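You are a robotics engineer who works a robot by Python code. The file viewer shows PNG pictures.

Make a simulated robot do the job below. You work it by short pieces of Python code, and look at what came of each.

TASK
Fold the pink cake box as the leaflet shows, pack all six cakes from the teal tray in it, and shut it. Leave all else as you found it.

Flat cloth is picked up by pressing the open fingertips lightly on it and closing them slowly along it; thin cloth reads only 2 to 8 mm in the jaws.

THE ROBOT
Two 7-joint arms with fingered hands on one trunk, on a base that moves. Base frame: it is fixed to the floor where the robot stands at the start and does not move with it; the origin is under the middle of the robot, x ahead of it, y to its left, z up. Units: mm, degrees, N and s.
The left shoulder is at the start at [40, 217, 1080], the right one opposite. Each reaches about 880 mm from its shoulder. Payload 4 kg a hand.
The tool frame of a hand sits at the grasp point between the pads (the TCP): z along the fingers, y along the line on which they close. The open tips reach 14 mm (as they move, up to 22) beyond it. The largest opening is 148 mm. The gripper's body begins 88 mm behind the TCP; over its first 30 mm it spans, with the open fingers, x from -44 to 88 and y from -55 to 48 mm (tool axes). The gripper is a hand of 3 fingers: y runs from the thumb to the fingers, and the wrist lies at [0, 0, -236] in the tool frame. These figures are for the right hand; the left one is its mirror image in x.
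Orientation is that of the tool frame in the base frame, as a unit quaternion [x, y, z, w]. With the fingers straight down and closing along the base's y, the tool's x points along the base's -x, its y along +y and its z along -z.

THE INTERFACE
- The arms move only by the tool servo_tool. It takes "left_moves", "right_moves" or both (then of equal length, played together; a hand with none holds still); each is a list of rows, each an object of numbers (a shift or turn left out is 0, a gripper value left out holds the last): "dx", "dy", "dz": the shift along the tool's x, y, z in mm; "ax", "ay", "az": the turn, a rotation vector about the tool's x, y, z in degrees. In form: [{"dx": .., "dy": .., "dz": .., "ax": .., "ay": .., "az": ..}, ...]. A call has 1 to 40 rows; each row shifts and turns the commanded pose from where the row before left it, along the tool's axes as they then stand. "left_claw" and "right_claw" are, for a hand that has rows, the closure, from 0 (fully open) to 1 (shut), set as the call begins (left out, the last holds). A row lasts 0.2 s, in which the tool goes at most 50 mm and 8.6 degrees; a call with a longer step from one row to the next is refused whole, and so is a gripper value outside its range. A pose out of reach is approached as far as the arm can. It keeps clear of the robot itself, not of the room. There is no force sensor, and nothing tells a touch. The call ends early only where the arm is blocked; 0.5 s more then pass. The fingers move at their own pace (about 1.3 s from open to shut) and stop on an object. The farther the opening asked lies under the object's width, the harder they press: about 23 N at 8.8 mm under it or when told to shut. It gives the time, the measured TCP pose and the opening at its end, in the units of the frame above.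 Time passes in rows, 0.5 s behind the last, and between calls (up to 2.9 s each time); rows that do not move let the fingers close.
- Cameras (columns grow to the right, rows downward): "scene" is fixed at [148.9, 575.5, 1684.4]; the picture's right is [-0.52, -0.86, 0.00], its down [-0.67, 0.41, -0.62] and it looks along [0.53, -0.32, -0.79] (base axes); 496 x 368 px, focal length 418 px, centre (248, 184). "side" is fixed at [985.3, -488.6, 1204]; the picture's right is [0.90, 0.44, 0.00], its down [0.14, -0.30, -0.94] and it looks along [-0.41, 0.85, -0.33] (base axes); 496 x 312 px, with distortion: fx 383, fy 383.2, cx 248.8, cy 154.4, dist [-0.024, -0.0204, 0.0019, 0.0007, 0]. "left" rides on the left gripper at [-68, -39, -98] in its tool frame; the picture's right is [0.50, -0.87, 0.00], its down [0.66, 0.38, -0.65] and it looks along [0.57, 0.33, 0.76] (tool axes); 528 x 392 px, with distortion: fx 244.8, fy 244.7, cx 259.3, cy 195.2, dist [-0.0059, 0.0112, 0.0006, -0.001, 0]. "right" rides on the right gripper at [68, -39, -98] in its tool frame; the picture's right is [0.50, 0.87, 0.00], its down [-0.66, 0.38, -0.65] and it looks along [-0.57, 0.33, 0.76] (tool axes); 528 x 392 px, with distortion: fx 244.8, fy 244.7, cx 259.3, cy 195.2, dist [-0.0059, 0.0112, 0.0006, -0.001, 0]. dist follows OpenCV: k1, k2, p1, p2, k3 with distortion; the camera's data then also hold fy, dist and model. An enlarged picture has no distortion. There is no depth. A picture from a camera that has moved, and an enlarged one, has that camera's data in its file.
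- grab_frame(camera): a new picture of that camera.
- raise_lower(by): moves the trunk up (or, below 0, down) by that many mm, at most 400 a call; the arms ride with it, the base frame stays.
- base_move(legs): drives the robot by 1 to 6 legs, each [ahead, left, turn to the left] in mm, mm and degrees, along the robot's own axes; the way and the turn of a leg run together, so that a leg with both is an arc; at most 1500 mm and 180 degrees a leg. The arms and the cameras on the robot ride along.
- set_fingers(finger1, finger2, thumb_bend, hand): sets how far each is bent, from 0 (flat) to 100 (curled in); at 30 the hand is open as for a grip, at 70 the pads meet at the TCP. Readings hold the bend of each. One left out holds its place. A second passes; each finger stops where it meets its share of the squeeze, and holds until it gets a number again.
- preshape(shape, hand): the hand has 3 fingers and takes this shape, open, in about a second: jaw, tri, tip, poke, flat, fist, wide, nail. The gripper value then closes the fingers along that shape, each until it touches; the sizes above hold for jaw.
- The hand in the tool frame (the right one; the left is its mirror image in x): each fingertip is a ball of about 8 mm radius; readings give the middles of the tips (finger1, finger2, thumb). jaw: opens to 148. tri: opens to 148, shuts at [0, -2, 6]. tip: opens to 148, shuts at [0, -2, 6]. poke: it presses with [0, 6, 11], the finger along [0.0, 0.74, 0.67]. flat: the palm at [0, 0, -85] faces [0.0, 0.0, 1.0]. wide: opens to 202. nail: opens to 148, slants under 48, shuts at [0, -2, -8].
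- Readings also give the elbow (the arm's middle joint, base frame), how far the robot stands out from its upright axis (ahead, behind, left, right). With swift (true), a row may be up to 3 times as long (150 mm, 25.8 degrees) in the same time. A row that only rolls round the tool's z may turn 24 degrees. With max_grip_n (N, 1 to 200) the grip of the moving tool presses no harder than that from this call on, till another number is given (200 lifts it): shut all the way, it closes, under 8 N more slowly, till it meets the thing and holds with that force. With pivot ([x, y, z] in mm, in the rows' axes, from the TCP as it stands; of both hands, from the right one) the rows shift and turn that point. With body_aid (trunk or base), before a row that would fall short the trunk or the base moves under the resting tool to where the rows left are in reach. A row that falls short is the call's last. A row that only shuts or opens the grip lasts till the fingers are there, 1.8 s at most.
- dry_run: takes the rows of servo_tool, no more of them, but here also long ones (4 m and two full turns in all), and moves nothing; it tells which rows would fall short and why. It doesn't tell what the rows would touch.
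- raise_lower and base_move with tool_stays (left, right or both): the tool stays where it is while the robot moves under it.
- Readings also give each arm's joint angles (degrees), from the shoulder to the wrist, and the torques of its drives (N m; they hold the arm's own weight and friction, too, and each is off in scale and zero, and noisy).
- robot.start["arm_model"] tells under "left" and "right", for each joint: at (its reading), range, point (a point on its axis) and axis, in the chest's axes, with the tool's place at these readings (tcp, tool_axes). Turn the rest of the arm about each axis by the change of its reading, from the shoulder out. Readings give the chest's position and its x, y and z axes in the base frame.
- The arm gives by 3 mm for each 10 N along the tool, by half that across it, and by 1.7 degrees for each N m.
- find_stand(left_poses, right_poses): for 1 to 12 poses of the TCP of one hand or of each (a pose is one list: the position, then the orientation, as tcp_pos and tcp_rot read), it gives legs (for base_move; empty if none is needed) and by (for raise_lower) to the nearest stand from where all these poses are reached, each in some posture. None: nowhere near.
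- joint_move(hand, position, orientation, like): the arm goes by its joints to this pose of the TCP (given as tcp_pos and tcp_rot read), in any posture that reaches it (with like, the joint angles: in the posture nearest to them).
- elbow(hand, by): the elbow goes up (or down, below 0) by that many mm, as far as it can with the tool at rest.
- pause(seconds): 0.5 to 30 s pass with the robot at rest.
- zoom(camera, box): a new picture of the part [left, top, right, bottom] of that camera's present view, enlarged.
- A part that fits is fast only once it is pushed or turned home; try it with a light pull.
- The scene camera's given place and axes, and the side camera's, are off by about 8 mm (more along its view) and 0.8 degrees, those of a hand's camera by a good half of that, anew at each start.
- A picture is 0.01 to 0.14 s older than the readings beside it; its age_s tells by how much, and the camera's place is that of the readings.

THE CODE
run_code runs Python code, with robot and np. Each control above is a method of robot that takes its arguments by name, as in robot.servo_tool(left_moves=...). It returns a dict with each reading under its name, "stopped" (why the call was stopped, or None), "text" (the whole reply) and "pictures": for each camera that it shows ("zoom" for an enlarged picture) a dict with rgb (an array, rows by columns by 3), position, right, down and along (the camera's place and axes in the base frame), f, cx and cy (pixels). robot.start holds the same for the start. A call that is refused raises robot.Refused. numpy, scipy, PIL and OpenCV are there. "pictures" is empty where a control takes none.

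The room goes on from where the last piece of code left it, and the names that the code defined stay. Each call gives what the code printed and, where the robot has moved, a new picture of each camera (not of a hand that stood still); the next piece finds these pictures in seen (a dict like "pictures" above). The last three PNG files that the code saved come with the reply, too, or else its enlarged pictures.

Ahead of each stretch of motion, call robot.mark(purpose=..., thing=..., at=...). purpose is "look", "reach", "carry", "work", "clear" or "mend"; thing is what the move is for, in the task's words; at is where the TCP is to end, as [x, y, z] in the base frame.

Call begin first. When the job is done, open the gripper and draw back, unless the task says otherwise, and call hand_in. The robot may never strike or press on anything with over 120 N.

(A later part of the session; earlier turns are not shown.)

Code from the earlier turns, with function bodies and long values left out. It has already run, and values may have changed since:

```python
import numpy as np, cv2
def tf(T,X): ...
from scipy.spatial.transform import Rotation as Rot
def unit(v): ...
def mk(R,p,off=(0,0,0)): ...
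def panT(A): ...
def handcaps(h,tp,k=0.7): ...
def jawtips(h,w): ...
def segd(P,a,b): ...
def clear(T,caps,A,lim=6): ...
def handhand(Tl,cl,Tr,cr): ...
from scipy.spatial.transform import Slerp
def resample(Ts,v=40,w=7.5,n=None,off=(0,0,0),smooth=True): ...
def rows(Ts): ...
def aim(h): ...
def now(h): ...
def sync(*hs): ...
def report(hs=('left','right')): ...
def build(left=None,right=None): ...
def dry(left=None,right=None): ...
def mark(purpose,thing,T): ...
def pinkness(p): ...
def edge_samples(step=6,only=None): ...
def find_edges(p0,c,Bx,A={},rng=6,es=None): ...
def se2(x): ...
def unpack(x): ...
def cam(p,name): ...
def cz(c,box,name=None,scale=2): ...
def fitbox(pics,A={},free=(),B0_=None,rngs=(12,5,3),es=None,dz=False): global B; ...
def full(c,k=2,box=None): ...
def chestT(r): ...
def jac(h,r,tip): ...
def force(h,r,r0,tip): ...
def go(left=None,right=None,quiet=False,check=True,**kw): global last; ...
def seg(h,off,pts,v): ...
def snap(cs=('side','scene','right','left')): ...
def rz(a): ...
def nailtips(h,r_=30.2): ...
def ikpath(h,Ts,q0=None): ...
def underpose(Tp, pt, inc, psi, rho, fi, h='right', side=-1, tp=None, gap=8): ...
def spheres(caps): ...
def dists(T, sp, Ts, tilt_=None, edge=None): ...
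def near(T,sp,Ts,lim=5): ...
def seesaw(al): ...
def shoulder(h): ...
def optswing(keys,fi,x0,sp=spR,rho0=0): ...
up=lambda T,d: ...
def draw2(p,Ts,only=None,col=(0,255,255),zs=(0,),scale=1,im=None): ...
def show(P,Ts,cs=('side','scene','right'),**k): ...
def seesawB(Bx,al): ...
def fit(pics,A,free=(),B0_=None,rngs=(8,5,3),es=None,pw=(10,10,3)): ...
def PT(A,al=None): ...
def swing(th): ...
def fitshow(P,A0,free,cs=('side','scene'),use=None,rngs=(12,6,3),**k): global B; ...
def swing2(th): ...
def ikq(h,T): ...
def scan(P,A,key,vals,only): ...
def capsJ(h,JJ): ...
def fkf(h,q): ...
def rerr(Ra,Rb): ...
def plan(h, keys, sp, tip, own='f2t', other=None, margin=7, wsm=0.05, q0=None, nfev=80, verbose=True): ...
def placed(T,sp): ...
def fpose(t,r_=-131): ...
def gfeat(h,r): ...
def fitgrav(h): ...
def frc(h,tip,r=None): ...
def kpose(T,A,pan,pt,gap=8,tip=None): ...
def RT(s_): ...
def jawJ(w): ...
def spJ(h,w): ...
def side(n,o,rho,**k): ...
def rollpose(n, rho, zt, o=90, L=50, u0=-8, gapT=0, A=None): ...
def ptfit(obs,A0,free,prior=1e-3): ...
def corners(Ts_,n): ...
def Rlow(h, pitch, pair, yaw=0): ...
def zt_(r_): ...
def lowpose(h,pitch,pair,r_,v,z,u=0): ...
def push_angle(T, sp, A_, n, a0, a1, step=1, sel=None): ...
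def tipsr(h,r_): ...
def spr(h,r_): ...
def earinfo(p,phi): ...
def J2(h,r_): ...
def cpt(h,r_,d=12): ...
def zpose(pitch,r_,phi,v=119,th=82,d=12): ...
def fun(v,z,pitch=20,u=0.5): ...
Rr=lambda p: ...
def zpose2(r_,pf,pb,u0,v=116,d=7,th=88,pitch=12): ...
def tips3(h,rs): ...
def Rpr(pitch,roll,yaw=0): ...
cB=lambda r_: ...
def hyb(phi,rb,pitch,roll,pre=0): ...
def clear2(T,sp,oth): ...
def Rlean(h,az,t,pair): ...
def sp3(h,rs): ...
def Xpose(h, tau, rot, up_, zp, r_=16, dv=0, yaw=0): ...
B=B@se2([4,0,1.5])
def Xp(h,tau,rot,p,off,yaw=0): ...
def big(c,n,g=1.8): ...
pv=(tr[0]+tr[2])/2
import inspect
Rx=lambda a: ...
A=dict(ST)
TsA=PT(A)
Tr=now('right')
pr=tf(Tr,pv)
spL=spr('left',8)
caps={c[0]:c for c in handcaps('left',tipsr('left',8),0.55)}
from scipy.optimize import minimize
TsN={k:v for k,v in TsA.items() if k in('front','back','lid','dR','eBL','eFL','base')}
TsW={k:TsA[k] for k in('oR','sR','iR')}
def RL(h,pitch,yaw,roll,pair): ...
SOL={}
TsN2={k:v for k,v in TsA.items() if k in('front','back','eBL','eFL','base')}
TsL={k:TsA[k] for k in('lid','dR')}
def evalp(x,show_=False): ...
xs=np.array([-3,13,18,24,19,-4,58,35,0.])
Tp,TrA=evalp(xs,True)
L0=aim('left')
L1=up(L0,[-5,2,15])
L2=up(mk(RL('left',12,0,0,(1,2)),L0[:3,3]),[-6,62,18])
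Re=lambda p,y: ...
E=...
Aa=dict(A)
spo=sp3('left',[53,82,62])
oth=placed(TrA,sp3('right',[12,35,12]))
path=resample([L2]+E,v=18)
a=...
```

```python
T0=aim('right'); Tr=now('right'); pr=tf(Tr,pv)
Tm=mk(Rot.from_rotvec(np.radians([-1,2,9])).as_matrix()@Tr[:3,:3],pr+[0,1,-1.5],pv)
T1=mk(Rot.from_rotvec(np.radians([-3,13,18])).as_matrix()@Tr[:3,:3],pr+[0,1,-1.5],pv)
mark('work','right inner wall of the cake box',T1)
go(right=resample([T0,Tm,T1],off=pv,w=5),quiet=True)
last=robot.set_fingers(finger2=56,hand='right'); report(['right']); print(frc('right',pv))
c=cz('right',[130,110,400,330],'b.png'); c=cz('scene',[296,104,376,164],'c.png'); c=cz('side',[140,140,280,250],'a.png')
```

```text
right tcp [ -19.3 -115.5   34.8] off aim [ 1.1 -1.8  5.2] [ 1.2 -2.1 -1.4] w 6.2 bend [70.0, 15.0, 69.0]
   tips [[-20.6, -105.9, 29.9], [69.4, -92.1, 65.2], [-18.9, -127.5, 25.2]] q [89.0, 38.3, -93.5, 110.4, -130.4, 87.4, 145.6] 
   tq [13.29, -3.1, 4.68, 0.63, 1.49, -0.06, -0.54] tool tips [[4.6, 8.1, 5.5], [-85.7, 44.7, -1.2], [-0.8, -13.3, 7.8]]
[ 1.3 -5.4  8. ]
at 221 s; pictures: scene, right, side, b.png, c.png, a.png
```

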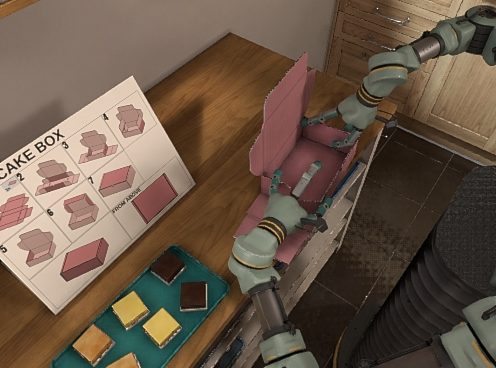

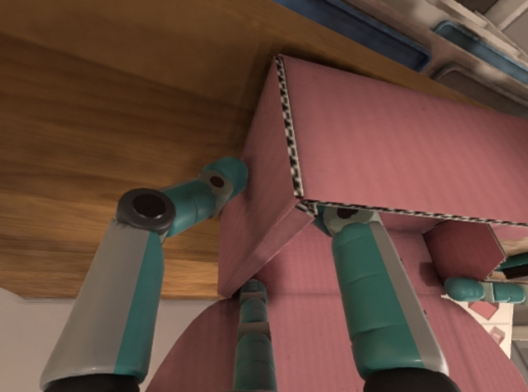

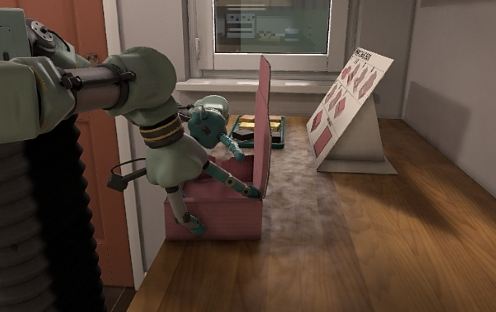

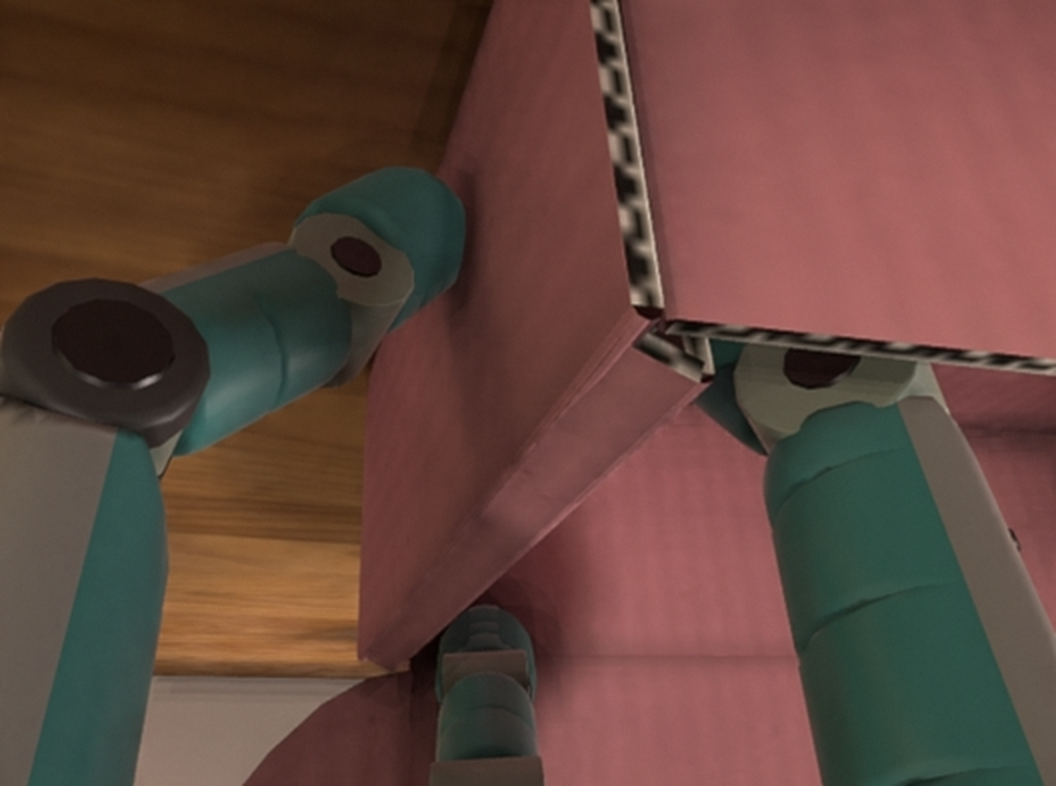

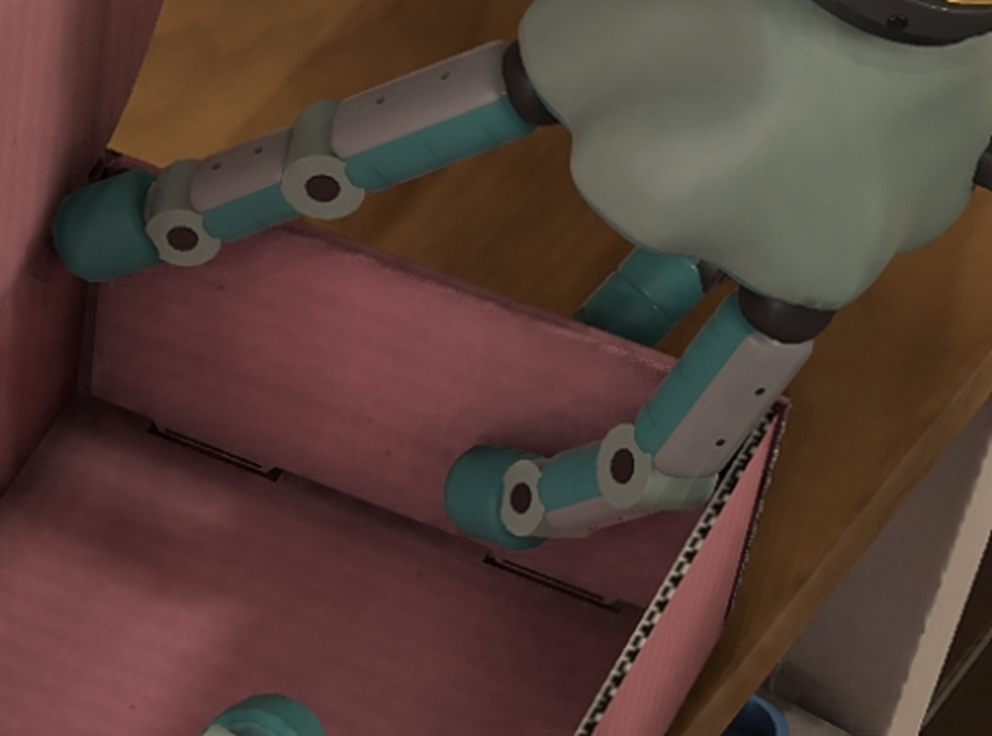

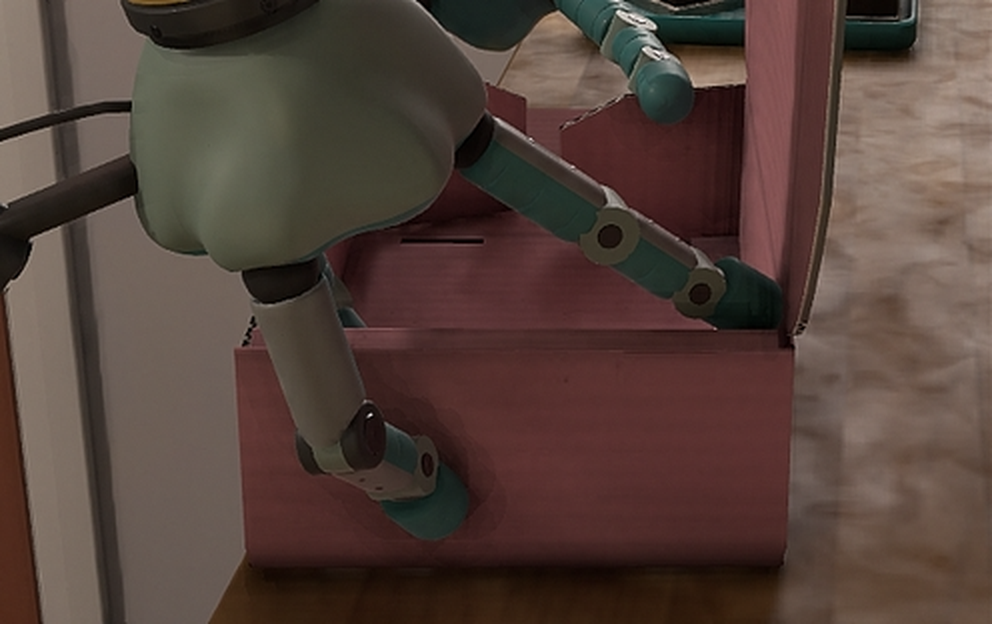

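```python
print(last['text'][:1500])
P=snap(('side','scene','right'))
B0=B.copy()
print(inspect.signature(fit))
A1=fitshow(P,dict(A,lid=-5,eBL=97),['front','back','lid','oR','eFL','eBL'],cs=('side','scene','right'))
print(A1); print(np.linalg.inv(B0)@B)
```

```text
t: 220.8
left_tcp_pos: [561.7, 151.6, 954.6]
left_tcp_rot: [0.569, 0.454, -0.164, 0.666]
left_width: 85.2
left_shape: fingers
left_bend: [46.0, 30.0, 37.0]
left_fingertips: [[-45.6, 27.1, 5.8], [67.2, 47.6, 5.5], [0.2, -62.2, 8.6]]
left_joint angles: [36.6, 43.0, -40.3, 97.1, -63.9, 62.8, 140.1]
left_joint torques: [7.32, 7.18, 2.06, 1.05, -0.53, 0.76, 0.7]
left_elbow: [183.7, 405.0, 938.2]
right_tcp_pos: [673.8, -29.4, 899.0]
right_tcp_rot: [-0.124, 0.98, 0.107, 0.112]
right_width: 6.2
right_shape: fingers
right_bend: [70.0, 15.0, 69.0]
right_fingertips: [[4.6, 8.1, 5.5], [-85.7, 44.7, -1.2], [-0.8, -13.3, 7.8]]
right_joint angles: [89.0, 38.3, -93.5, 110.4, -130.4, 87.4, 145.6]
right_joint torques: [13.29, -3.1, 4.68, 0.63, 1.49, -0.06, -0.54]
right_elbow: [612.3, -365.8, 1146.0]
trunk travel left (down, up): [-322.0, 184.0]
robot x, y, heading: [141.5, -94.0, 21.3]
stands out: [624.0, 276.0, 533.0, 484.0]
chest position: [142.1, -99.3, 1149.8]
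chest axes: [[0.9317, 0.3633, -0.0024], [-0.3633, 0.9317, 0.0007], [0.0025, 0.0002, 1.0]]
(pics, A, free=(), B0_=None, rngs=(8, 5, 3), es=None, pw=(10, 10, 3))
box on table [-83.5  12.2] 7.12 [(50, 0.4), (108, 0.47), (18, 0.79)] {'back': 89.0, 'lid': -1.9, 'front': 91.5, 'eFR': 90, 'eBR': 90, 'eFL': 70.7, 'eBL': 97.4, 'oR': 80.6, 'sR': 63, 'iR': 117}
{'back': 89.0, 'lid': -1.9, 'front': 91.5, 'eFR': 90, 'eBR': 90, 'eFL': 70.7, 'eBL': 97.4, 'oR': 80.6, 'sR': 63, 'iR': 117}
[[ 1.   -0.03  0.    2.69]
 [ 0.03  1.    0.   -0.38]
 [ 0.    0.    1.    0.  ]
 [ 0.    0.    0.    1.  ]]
at 221 s; pictures: a.png, b.png, c.png
```

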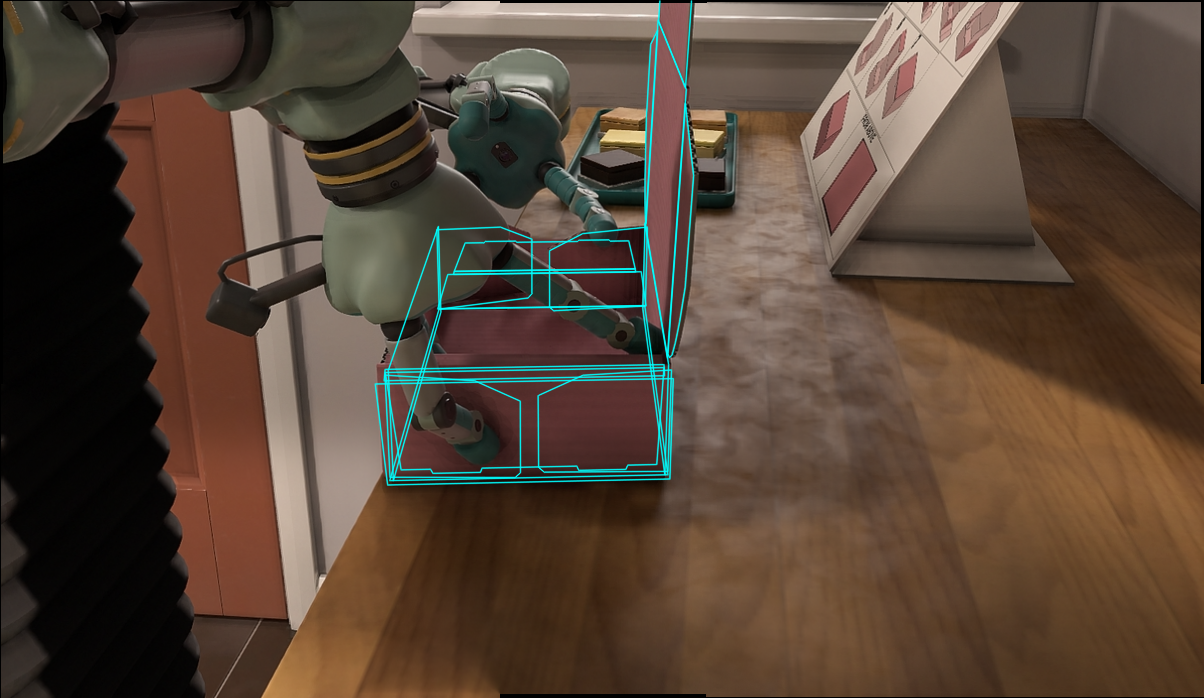

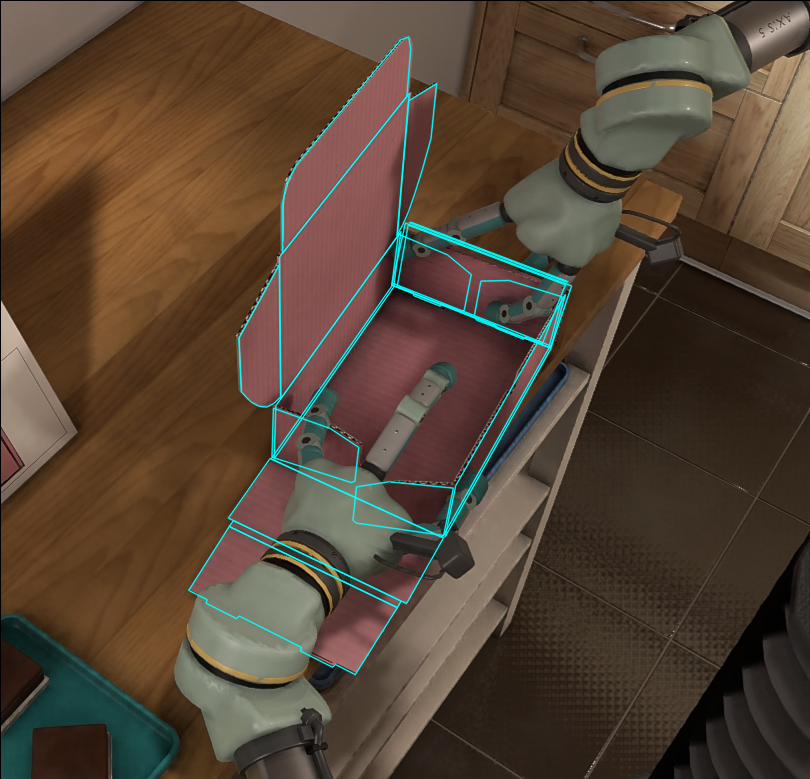

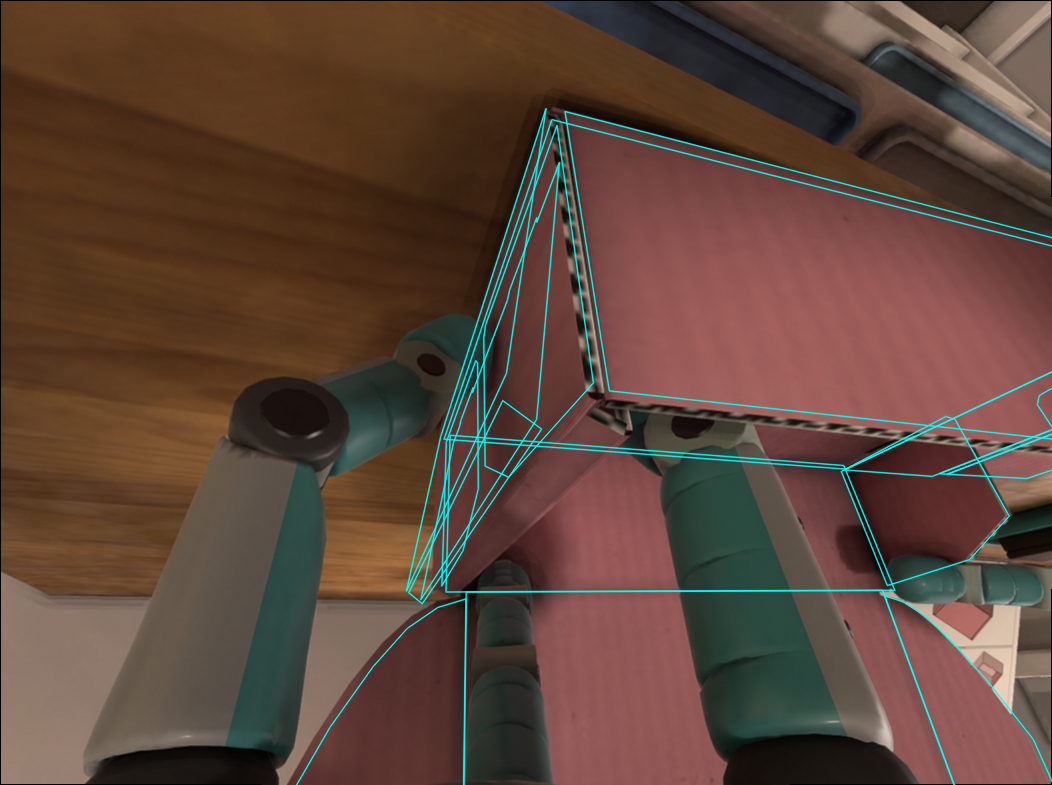

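```python
B=B0
Bn,A1=fit([P[c] for c in P],dict(A,lid=-2,back=89,eBL=97),free=['front','back','lid','eFL','eBL'],rngs=(8,5,3)); B=Bn
T0=aim('right'); Tn=now('right'); print(tf(T0,pv).round(1),tf(Tn,pv).round(1), near(Tn,spheres(handcaps('right',last['right_fingertips'],0.55)),PT(A1),4))
T1=mk(Rot.from_euler('y',-2,degrees=True).as_matrix()@T0[:3,:3],tf(T0,pv)+[-3,0,2],pv)
mark('mend','right inner wall of the cake box',T1)
go(right=resample([T0,T1],off=pv,n=2),quiet=True)
last=robot.set_fingers(finger2=56,hand='right'); report(['right']); print(frc('right',pv))
c=cz('right',[130,110,400,330],'b.png'); c=cz('scene',[296,104,376,164],'c.png')
```

```text
box on table [-83.5  12.3] 7.11 [(51, 0.38), (107, 0.44), (16, 0.86)] {'back': 89.1, 'lid': -1.9, 'front': 91.5, 'eFR': 90, 'eBR': 90, 'eFL': 70.8, 'eBL': 97.5, 'oR': 90, 'sR': 63, 'iR': 117}
[ -29.3 -114.6   22.2] [ -28.  -116.3   27.3] {('f0p', 'front'): -1.6, ('f0m', 'front'): -0.6, ('f0m', 'eFR'): 2.7, ('f0t', 'eFR'): -3.7, ('f2t', 'eFR'): 2.9, ('f0t', 'oR'): -1.2, ('f2t', 'oR'): 0.4, ('f0m', 'iR'): -0.6, ('f0t', 'iR'): -7.0}
right tcp [ -26.7 -114.8   35.6] off aim [ 2.7 -2.1  3.9] [ 0.9 -1.3 -1.2] w 6.4 bend [70.0, 16.0, 69.0]
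   tips [[-27.9, -105.3, 30.1], [61.7, -92.7, 66.5], [-27.2, -125.3, 26.4]] q [88.9, 38.6, -93.7, 112.1, -132.1, 87.5, 147.1] 
   tq [15.38, -1.87, 5.45, 0.89, 1.11, 0.14, -0.48] tool tips [[4.9, 7.9, 6.0], [-85.0, 45.1, -0.1], [0.2, -11.9, 7.4]]
[ 2.5 -3.   3.3]
at 223 s; pictures: scene, side, b.png, c.png
```

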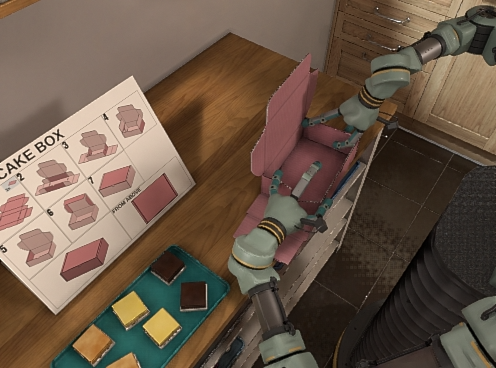

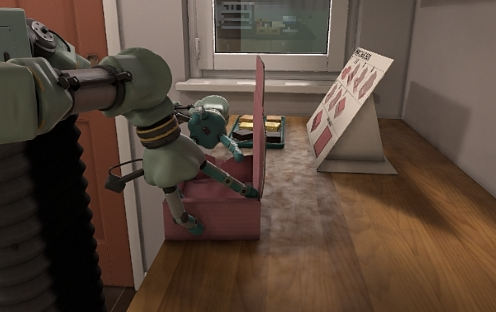

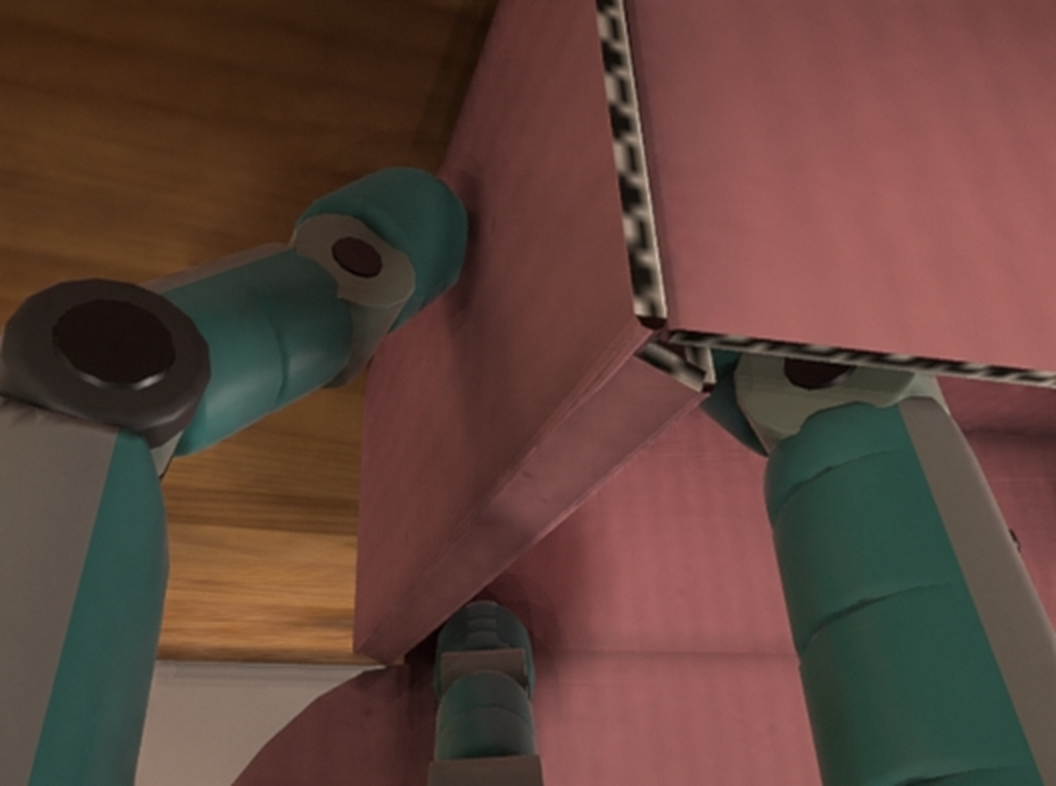

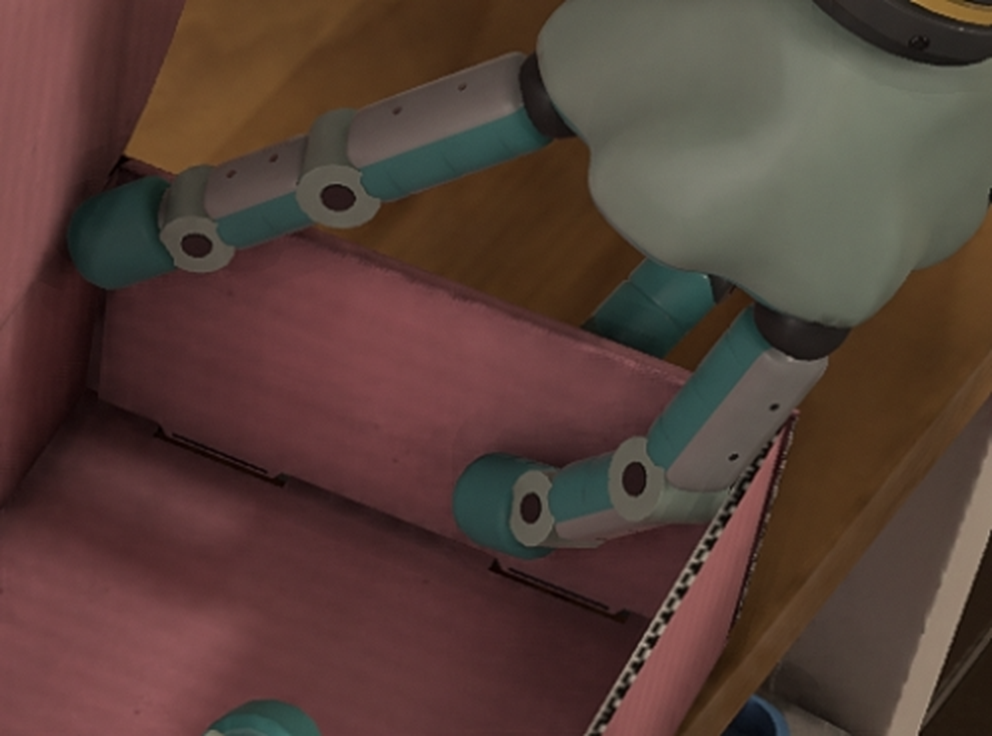

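```python
T0=aim('right')
T1=mk(Rot.from_euler('y',-7,degrees=True).as_matrix()@T0[:3,:3],tf(T0,pv)+[1,0,0],pv)
mark('mend','right inner wall of the cake box',T1)
go(right=resample([T0,T1],off=pv,n=2))
last=robot.set_fingers(finger2=56,hand='right'); report(['right']); print(frc('right',pv))
c=cz('right',[130,110,400,330],'b.png'); c=cz('scene',[296,104,376,164],'c.png'); c=cz('side',[140,140,280,250],'a.png')
```

```text
t 223.8
right tcp [ -28.3 -113.6   33.4] off aim [ 1.1 -0.9  1.4] [ 0.3  0.3 -0.3] w 6.1 bend [70.0, 17.0, 69.0]
   tips [[-29.8, -104.2, 27.8], [54.4, -86.8, 70.3], [-28.1, -125.2, 24.5]] q [87.9, 40.0, -94.3, 117.1, -139.5, 86.2, 151.5] 
   tq [14.84, 0.41, 5.97, 0.81, 0.44, -0.07, -0.22] tool tips [[5.6, 7.8, 5.5], [-81.7, 47.3, 1.2], [0.3, -12.8, 7.0]]
right tcp [ -28.4 -113.6   33.4] off aim [ 1.  -1.   1.4] [ 0.3  0.3 -0.3] w 6.1 bend [70.0, 37.0, 69.0]
   tips [[-30.0, -104.2, 27.8], [35.0, -93.5, 50.2], [-28.2, -125.2, 24.5]] q [87.9, 40.0, -94.4, 117.1, -139.5, 86.2, 151.5] 
   tq [15.42, -0.01, 5.53, 0.67, 0.44, 0.02, -0.21] tool tips [[5.6, 7.8, 5.5], [-58.7, 33.7, 11.4], [0.3, -12.8, 7.0]]
[ 1.3 -0.9  2.3]
at 225 s; pictures: scene, right, side, b.png, c.png, a.png
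```

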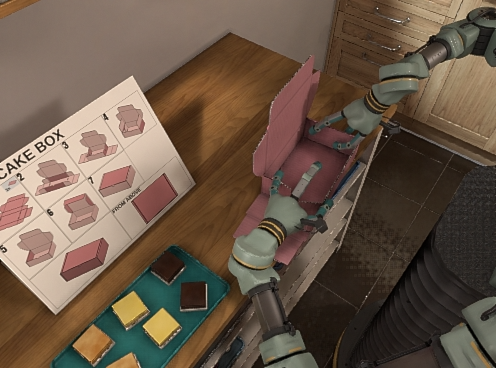

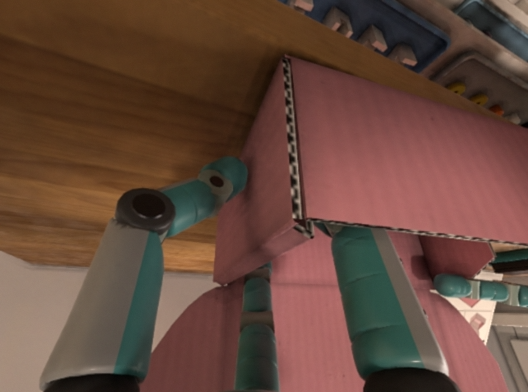

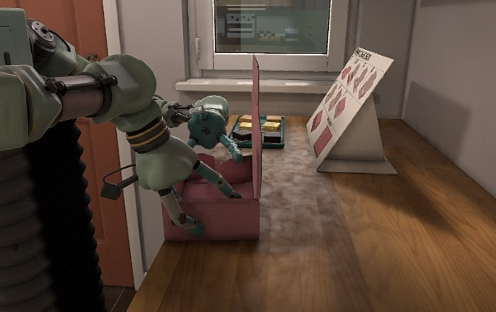

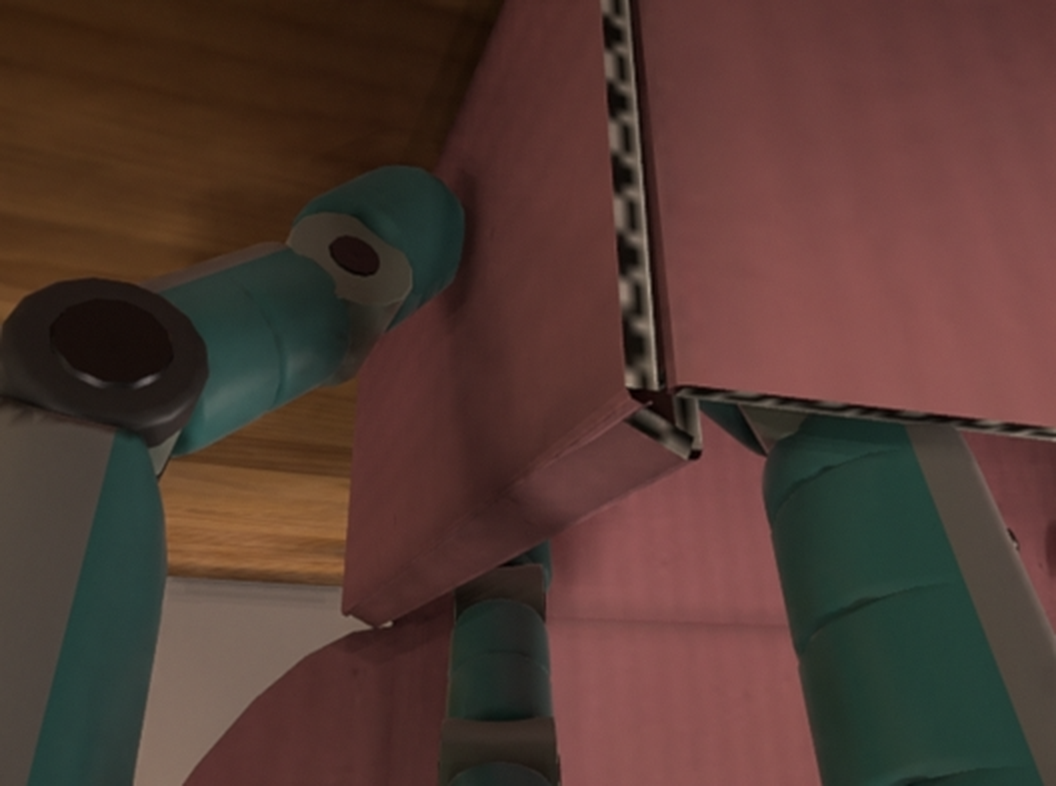

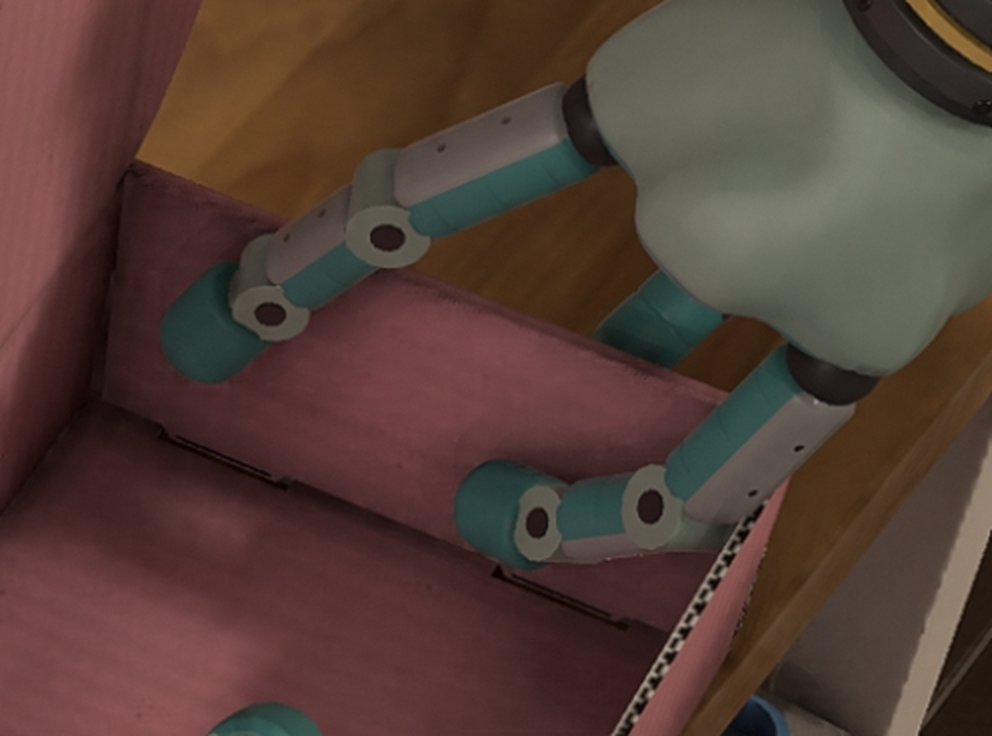

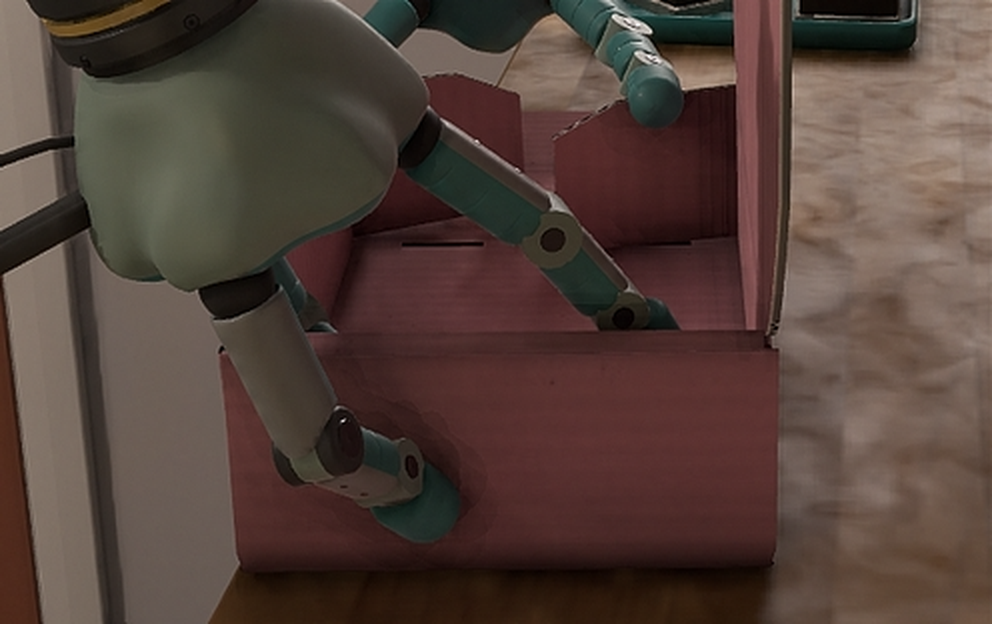

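```python
T0=aim('right')
T1=mk(Rot.from_euler('y',8,degrees=True).as_matrix()@T0[:3,:3],tf(T0,pv)+[0,0,-2],pv)
L0=aim('left'); L1=up(L0,[-5,0,10]); L2=up(L0,[-6,-4,36])
mark('work','right inner wall of the cake box',T1)
go(right=resample([T0,T1],off=pv,n=2),quiet=True)
Lpre=up(Tp,[-26,75,24])
mark('reach','top of the right wall of the cake box',Lpre)
go(left=resample([L0,L1,L2],v=20),quiet=True)
Lm=mk(RL('left',16,8,0,(1,2)),[-20,50,128]); Lm=mk(Slerp([0,1],Rot.from_matrix([L2[:3,:3],Lpre[:3,:3]]))(0.5).as_matrix(),[-16,35,128])
path=resample([L2,Lm,Lpre],v=30)
for T in path: print(T[:3,3].round(0),near(T,spL,TsA,5))
go(left=path,left_claw=1.0)
report(['right'])
P=snap(('side','scene','right','left'))
A1=fitshow(P,dict(A1,eBL=88),['front','back','lid','eFL','eBL'],cs=('side','scene','left'))
```

```text
[-45.  96. 122.] {}
[-40.  83. 124.] {}
[-33.  68. 126.] {}
[-25.  52. 128.] {}
[-15.  34. 128.] {}
[ -4.  14. 128.] {}
[  9.  -9. 126.] {}
[ 25. -33. 124.] {}
[ 42. -59. 121.] {('f1p', 'lid'): -0.1, ('f1m', 'lid'): 0.9}
t 229.0
left tcp [ 40.  -59.7 122.1] off aim [-1.9 -0.8  0.6] [ 0.4  0.2 -0. ] w 64.0 bend [59.0, 49.0, 51.0]
   tips [[21.9, -78.7, 133.9], [83.2, -58.9, 137.7], [33.2, -49.3, 80.8]] q [60.7, 26.0, -58.7, 102.1, -128.0, 52.6, 170.5] 
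   tq [16.39, 0.18, 6.78, 2.16, -0.15, -0.53, 0.03] tool tips [[-24.3, 14.0, 6.2], [39.6, 22.5, 5.6], [0.0, -42.7, 6.1]]
right tcp [ -29.  -113.7   31.5] off aim [-0.7 -1.   1.9] [ 0.2 -0.1 -0.2] w 6.1 bend [70.0, 37.0, 69.0]
   tips [[-29.4, -104.7, 26.8], [34.5, -94.2, 37.9], [-30.0, -125.2, 22.7]] q [89.0, 37.7, -93.8, 110.5, -130.3, 88.5, 144.6] 
   tq [14.87, 0.38, 5.64, -0.57, 0.47, 0.0, -0.2] tool tips [[3.5, 7.8, 5.4], [-57.0, 32.3, 12.6], [0.3, -12.8, 7.0]]
box on table [-73.3   9.3] 4.3 [(21, 0.75), (74, 0.85), (18, 1.49), (8, 2.03)] {'back': 94.1, 'lid': -14.0, 'front': 80.8, 'eFR': 90, 'eBR': 90, 'eFL': 61.4, 'eBL': 94.8, 'oR': 90, 'sR': 63, 'iR': 117}
at 231 s; pictures: scene, right, left, side, a.png, b.png, c.png
```

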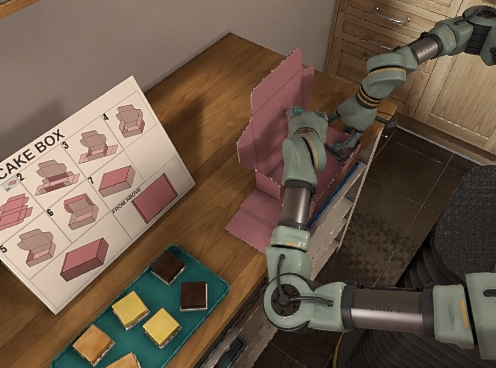

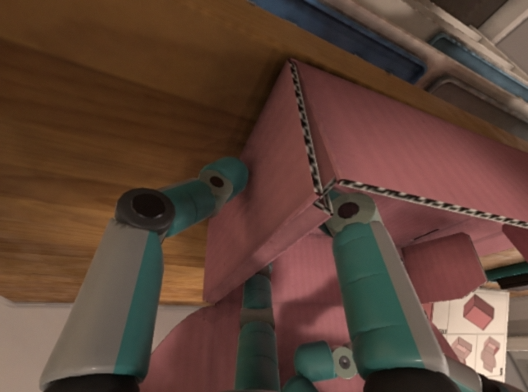

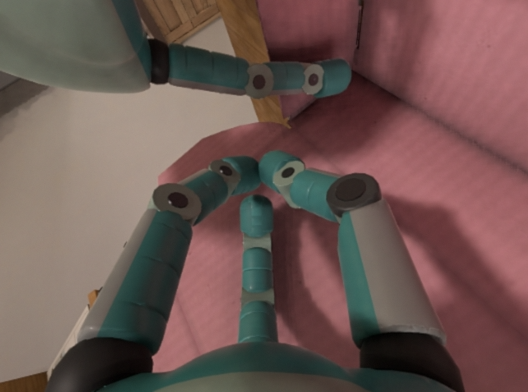

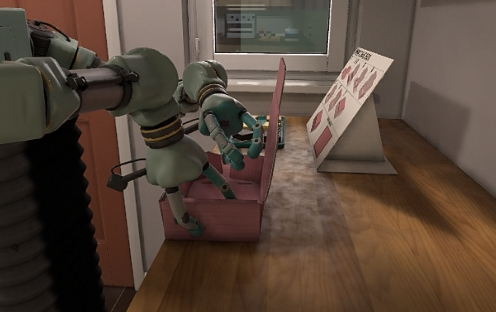

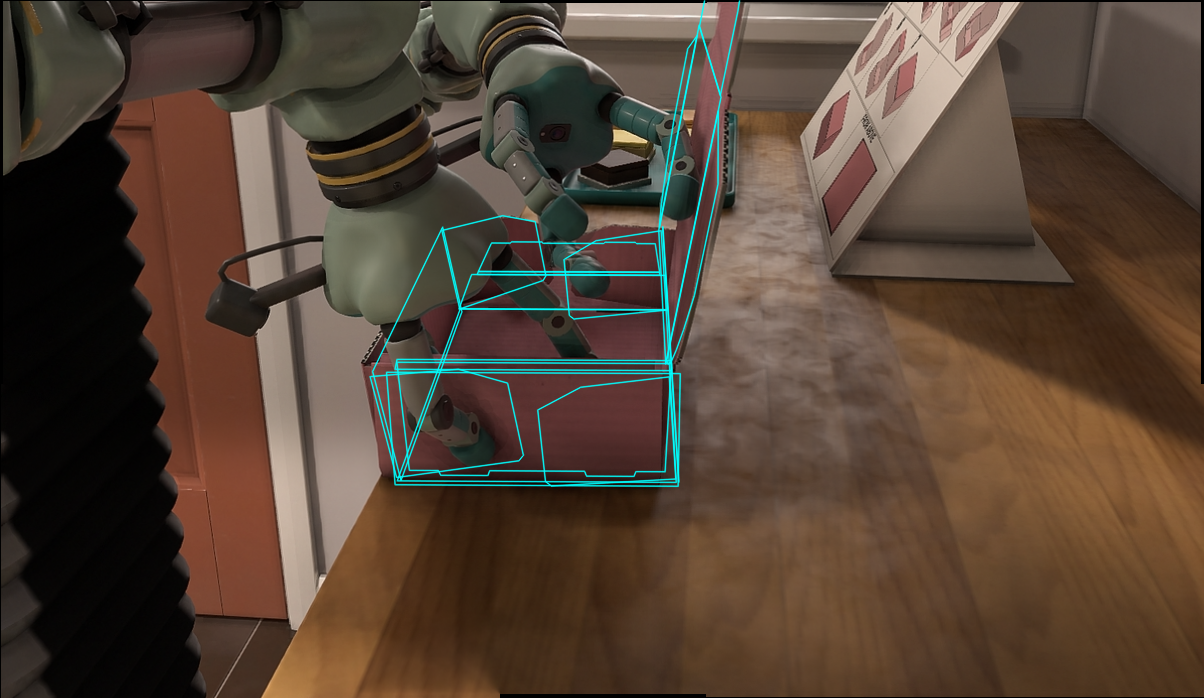

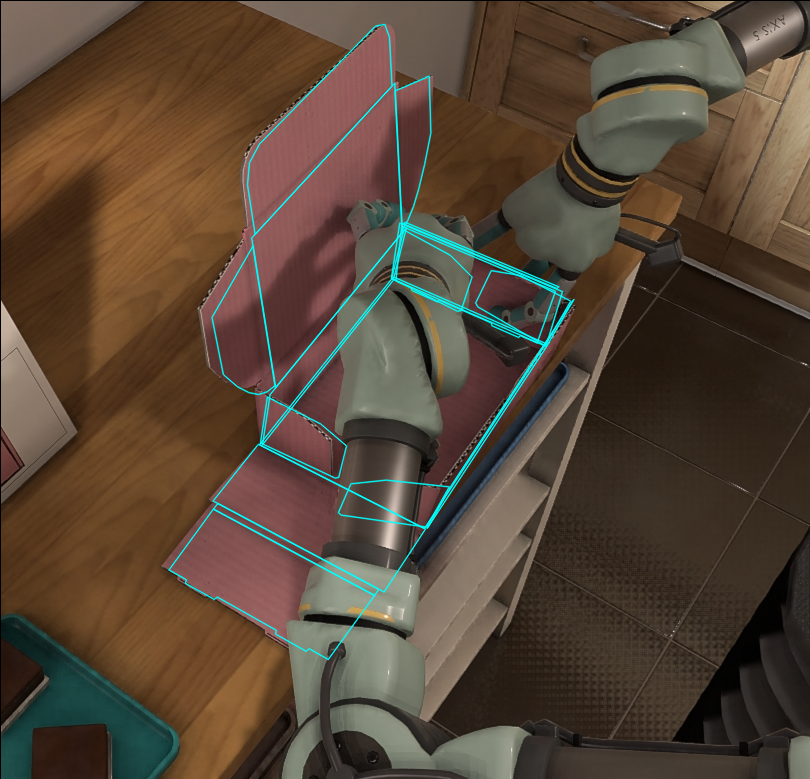

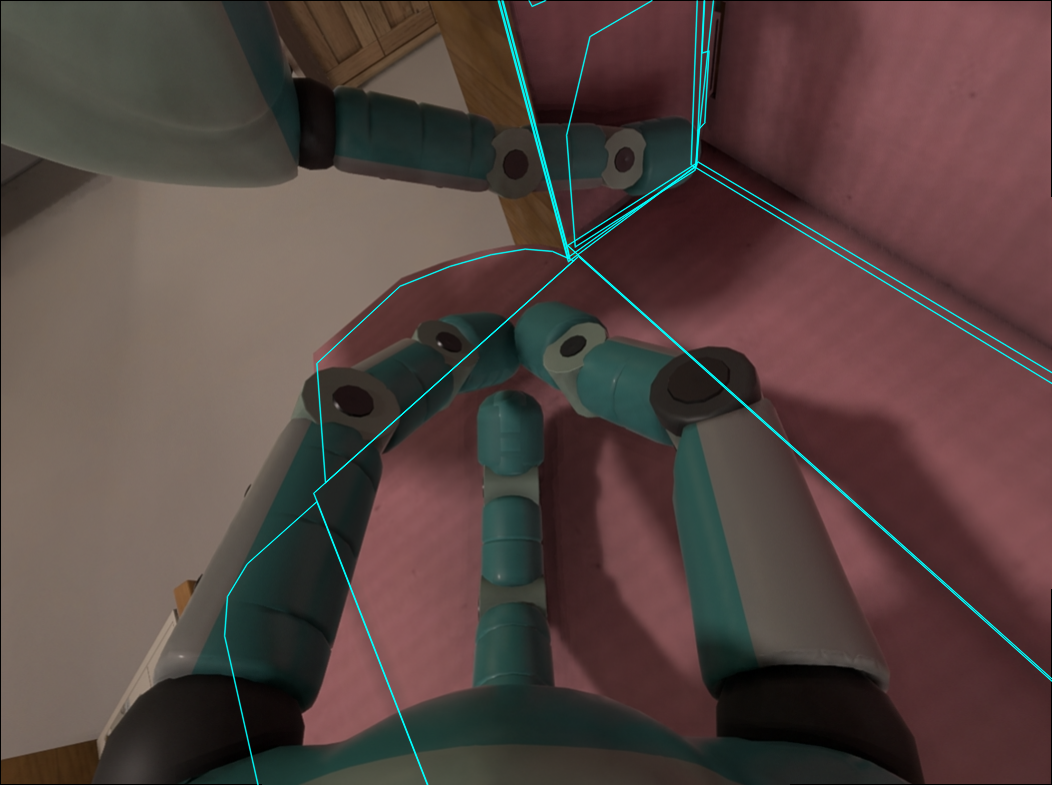

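```python
last=robot.pause(seconds=0.5) if False else last
best=None
Bs=B.copy()
for du,dv,dh in [(0,0,-3),(-3,3,-4),(2,2,-5)]:
    B=Bs@se2([du,dv,np.radians(dh)]) if 'radians' not in inspect.getsource(se2) else Bs@se2([du,dv,dh])
    Bn,A2=fit([P[c] for c in ('side','scene','right')],dict(A1,back=82,lid=-6,front=80,eFL=70,eBL=85),free=['front','back','lid','eFL','eBL'],rngs=(12,6,3))
B=Bn; A1=A2
show(P,PT(A1),('side','scene','right'))
```

```text
box on table [-72.  11.] 3.14 [(34, 0.79), (94, 0.68), (22, 0.8)] {'back': 80.4, 'lid': 4.4, 'front': 79.3, 'eFR': 90, 'eBR': 90, 'eFL': 74.0, 'eBL': 86.4, 'oR': 90, 'sR': 63, 'iR': 117}
box on table [-78.2  12. ] 1.68 [(35, 0.68), (118, 0.38), (22, 0.79)] {'back': 81.6, 'lid': 1.3, 'front': 84.9, 'eFR': 90, 'eBR': 90, 'eFL': 62.3, 'eBL': 86.9, 'oR': 90, 'sR': 63, 'iR': 117}
box on table [-72.2  11.2] 3.13 [(33, 0.8), (94, 0.53), (21, 1.01)] {'back': 80.5, 'lid': 4.3, 'front': 79.6, 'eFR': 90, 'eBR': 90, 'eFL': 73.5, 'eBL': 86.7, 'oR': 90, 'sR': 63, 'iR': 117}
at 231 s; pictures: a.png, b.png, c.png
```

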